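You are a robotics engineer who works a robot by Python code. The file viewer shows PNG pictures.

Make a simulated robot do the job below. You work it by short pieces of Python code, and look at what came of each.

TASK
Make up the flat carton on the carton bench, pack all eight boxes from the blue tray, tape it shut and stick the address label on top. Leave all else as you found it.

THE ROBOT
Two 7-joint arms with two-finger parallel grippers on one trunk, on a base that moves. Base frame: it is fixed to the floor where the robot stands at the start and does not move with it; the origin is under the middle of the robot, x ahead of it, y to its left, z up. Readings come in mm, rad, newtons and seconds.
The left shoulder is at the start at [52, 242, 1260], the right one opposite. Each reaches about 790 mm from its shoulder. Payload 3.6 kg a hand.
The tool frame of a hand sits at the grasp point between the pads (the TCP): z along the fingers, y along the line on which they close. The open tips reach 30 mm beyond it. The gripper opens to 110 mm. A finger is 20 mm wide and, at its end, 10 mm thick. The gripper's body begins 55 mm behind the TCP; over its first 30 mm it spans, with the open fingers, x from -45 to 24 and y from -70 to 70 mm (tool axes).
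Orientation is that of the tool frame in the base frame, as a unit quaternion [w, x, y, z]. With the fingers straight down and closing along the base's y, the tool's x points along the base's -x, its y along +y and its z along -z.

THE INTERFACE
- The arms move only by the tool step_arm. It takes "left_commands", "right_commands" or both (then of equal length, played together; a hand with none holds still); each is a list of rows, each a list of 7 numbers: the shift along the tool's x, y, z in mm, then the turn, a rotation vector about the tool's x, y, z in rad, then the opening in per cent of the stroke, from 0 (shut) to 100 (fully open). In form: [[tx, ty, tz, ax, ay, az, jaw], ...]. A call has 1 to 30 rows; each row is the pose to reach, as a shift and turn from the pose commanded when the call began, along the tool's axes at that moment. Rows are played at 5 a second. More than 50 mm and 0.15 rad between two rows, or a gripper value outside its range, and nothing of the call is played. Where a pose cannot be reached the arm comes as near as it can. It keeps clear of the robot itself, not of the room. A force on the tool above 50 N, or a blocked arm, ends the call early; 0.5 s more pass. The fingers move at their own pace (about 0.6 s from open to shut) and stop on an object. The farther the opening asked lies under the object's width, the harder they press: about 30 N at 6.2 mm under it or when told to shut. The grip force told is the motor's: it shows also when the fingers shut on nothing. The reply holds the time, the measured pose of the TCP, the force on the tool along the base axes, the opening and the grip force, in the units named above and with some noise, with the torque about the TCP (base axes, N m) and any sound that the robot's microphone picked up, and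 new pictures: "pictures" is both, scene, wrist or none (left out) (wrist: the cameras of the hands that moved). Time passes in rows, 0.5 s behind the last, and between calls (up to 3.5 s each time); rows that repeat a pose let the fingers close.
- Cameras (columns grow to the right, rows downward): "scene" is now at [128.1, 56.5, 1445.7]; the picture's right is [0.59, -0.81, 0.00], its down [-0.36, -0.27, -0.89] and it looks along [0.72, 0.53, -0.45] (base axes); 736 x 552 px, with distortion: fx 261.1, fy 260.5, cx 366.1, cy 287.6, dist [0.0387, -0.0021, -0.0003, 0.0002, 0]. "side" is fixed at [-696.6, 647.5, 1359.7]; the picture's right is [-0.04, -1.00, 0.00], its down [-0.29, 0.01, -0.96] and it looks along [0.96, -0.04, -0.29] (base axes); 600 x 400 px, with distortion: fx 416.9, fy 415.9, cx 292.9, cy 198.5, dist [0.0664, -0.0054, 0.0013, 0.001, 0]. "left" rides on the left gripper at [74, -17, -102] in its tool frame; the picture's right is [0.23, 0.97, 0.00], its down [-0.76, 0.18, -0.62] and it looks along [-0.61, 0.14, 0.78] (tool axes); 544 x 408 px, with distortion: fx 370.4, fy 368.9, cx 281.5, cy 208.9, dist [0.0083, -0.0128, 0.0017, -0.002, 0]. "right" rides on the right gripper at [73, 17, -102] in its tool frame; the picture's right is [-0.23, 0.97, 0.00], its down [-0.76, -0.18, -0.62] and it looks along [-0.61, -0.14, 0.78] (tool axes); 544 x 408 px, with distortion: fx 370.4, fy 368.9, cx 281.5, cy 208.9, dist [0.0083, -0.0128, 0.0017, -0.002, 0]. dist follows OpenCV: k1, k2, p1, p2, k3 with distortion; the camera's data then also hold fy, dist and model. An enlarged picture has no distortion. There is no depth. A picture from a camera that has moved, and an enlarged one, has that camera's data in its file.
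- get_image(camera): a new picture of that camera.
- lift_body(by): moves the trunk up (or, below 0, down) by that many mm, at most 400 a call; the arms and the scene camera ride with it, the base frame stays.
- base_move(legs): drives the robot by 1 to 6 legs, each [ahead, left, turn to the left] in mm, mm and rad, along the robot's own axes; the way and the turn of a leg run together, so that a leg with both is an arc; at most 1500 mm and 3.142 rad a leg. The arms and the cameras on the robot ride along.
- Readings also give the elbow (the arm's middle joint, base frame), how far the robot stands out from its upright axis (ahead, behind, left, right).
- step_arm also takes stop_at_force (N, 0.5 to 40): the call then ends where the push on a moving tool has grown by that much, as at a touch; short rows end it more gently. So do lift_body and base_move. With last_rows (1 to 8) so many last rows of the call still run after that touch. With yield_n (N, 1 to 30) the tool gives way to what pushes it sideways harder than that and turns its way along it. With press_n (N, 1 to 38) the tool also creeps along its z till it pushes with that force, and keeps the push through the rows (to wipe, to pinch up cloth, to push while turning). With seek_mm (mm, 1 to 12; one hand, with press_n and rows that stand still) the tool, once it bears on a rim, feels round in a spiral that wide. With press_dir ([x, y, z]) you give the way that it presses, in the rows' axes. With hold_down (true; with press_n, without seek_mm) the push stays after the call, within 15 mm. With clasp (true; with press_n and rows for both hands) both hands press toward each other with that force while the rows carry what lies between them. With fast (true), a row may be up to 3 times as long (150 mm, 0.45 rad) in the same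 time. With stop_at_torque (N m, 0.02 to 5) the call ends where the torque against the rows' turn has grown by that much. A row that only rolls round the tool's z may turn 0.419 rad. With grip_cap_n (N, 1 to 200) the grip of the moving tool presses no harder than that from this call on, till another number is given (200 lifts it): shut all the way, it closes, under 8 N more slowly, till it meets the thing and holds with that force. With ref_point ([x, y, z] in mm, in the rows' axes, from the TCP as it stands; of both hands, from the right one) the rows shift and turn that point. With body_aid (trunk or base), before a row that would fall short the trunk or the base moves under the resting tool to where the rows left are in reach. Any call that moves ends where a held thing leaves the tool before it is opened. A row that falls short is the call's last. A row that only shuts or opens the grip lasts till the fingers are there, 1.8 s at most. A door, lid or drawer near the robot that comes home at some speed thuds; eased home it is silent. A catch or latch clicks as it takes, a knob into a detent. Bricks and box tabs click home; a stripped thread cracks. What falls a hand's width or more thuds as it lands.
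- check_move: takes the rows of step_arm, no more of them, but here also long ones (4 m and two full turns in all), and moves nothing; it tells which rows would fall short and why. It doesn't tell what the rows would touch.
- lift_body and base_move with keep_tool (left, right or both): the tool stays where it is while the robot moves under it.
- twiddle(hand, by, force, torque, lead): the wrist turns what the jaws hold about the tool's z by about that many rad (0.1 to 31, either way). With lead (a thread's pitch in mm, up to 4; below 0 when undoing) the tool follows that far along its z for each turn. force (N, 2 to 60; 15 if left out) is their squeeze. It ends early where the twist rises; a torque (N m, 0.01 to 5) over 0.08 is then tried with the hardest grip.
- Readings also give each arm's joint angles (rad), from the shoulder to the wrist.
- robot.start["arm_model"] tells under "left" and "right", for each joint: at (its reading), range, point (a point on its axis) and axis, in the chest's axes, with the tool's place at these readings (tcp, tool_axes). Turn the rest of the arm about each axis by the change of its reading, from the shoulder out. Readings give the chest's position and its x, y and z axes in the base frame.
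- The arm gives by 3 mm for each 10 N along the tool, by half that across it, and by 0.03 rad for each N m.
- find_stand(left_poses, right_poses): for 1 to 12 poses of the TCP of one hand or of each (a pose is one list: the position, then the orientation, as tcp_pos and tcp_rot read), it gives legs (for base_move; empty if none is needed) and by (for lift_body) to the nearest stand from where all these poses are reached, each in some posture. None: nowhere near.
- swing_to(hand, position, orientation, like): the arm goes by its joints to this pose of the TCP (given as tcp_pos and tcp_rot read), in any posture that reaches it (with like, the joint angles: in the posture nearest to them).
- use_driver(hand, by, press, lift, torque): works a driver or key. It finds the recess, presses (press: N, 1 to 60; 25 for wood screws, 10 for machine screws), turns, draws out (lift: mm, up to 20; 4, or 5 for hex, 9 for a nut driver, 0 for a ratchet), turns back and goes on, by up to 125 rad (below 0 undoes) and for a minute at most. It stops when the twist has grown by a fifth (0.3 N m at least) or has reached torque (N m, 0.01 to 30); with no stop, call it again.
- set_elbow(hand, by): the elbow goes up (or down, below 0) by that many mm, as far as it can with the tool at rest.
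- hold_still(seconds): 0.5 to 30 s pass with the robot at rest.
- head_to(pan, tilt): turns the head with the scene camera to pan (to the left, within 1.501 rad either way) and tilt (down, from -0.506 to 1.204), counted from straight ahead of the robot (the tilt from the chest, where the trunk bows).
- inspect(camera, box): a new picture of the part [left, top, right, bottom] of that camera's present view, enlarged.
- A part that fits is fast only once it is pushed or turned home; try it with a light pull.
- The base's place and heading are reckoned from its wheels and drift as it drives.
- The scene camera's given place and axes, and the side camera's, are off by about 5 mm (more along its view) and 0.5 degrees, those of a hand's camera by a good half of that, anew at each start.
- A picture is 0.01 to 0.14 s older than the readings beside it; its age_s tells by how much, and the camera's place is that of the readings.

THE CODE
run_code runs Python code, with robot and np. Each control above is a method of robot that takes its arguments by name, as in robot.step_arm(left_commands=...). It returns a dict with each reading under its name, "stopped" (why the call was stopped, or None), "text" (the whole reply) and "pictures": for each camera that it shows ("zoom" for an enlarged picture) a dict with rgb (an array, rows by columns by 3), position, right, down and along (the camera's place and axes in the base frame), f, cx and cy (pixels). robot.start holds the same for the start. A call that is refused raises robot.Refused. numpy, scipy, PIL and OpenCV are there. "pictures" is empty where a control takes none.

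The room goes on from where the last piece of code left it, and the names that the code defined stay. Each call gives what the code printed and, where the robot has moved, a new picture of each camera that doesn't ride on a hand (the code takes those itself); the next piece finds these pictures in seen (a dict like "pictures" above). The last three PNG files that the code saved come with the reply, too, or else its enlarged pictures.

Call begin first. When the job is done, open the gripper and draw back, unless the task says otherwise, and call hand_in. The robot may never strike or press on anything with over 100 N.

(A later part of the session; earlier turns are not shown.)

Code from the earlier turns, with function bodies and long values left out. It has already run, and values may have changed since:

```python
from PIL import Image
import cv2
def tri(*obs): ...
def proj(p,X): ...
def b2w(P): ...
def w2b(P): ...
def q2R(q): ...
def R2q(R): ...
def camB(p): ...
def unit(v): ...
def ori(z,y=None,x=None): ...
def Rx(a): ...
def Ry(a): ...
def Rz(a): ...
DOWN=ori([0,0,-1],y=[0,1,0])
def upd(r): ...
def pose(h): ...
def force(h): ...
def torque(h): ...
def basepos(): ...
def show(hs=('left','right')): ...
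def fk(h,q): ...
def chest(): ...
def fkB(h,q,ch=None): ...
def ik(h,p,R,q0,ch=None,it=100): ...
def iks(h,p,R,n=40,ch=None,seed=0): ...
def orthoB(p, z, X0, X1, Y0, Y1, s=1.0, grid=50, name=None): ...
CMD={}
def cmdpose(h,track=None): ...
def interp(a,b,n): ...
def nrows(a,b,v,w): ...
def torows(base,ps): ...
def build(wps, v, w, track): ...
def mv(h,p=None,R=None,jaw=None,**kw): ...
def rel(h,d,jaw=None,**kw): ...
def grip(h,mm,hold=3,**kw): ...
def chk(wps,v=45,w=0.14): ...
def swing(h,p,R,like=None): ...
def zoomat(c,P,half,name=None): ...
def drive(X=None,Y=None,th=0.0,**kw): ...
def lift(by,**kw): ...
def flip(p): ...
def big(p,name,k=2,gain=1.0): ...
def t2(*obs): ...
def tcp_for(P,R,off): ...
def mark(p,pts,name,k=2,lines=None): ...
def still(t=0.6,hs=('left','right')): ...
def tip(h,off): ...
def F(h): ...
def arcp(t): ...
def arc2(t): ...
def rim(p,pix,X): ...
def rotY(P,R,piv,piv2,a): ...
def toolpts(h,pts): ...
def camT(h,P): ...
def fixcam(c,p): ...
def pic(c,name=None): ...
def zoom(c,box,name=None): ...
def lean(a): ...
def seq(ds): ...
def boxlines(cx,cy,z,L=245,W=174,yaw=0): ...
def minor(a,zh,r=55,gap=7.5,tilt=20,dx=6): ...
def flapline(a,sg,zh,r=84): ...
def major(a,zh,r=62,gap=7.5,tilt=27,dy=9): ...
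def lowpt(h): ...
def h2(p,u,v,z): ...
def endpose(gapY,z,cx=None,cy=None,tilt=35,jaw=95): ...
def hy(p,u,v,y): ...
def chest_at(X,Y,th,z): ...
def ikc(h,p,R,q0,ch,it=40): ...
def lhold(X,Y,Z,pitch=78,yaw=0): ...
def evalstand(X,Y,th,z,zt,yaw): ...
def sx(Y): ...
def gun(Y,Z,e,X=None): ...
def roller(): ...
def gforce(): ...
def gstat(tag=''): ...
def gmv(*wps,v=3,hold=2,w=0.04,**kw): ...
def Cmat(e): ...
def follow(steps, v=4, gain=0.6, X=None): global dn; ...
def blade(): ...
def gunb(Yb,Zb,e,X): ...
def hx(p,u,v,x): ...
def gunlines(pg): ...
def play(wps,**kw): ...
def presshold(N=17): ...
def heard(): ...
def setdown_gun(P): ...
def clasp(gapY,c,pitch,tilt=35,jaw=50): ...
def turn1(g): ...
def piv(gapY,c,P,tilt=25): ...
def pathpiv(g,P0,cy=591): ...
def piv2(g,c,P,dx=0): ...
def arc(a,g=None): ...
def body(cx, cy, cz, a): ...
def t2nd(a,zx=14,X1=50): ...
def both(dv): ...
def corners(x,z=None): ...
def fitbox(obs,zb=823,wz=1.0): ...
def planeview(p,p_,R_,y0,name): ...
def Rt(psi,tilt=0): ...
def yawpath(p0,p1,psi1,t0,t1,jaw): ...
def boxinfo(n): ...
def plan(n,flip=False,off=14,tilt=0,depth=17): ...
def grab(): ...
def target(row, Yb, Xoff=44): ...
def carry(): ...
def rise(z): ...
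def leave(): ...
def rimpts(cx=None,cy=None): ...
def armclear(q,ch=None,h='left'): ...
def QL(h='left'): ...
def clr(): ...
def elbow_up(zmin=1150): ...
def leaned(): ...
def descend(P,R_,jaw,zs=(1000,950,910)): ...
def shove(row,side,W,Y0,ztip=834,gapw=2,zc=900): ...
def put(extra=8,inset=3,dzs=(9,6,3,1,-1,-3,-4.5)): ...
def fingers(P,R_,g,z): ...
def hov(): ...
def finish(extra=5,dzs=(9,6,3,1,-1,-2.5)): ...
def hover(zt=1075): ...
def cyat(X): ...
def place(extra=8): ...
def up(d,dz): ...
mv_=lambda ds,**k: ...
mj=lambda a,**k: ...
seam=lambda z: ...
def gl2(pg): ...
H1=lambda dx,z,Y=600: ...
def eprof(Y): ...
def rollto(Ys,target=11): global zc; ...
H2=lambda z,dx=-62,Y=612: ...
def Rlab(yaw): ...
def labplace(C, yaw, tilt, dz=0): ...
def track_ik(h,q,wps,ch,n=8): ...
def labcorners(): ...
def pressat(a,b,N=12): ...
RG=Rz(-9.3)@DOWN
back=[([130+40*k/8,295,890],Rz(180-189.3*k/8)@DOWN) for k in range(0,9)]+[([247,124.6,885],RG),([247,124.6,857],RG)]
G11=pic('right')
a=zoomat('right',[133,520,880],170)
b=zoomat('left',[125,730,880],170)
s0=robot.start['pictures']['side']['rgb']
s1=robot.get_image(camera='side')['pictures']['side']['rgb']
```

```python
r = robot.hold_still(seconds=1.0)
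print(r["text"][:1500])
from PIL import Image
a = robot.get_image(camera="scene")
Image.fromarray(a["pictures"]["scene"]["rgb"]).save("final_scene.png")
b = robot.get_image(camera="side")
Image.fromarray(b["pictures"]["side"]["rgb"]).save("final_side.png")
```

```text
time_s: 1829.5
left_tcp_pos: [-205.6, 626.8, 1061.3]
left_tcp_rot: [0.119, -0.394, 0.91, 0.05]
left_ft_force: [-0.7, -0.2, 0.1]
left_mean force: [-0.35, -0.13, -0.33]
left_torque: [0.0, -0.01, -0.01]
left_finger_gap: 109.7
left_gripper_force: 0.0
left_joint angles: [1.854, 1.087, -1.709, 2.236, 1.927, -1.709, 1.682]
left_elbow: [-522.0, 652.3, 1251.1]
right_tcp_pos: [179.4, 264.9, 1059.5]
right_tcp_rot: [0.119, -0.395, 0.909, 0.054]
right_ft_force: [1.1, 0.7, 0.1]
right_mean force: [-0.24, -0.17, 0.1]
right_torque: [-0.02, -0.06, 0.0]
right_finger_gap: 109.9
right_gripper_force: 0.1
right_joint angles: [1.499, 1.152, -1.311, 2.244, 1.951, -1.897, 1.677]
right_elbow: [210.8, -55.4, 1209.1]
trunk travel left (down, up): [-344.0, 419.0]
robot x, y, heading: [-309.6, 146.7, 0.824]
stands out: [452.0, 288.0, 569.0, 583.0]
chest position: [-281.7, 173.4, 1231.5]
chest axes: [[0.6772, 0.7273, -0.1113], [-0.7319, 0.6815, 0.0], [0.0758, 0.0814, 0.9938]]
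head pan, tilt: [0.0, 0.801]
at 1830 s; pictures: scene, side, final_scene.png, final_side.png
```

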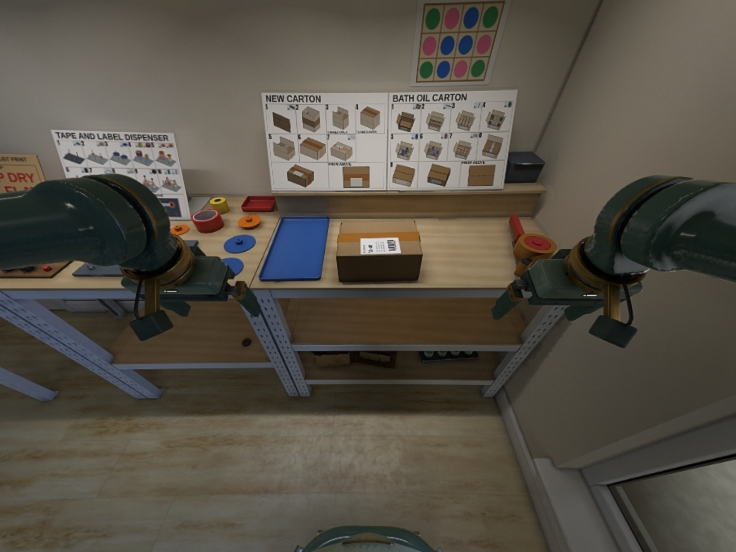

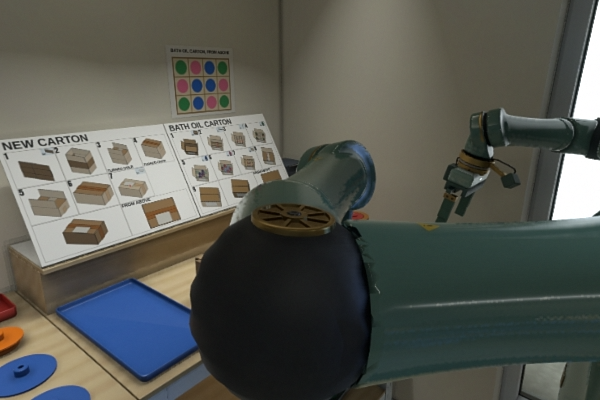

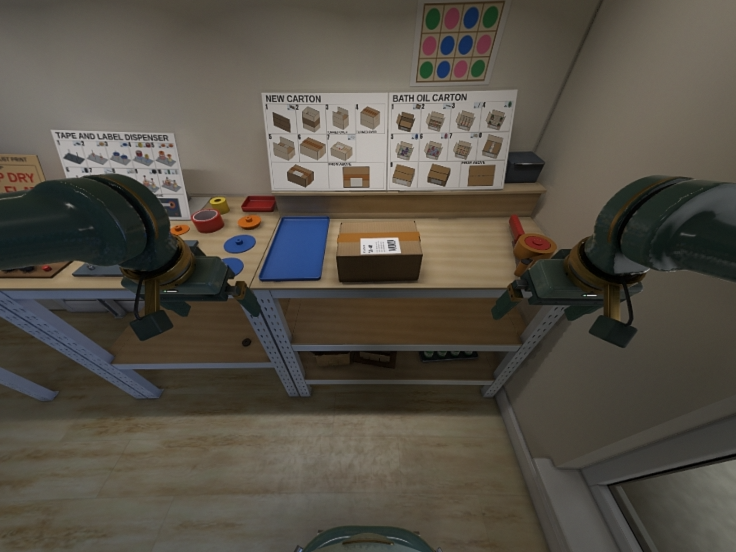

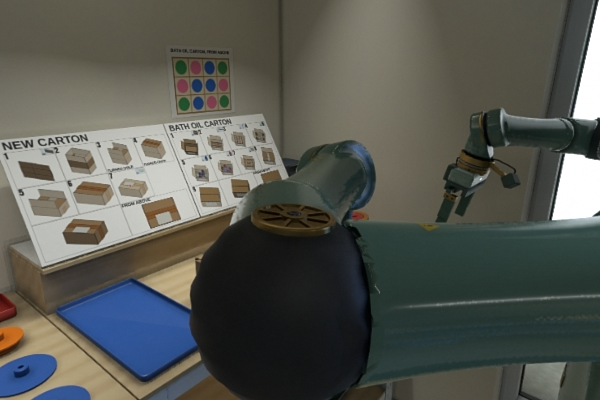

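Request:
hand_in()

```text
Handed in.
```

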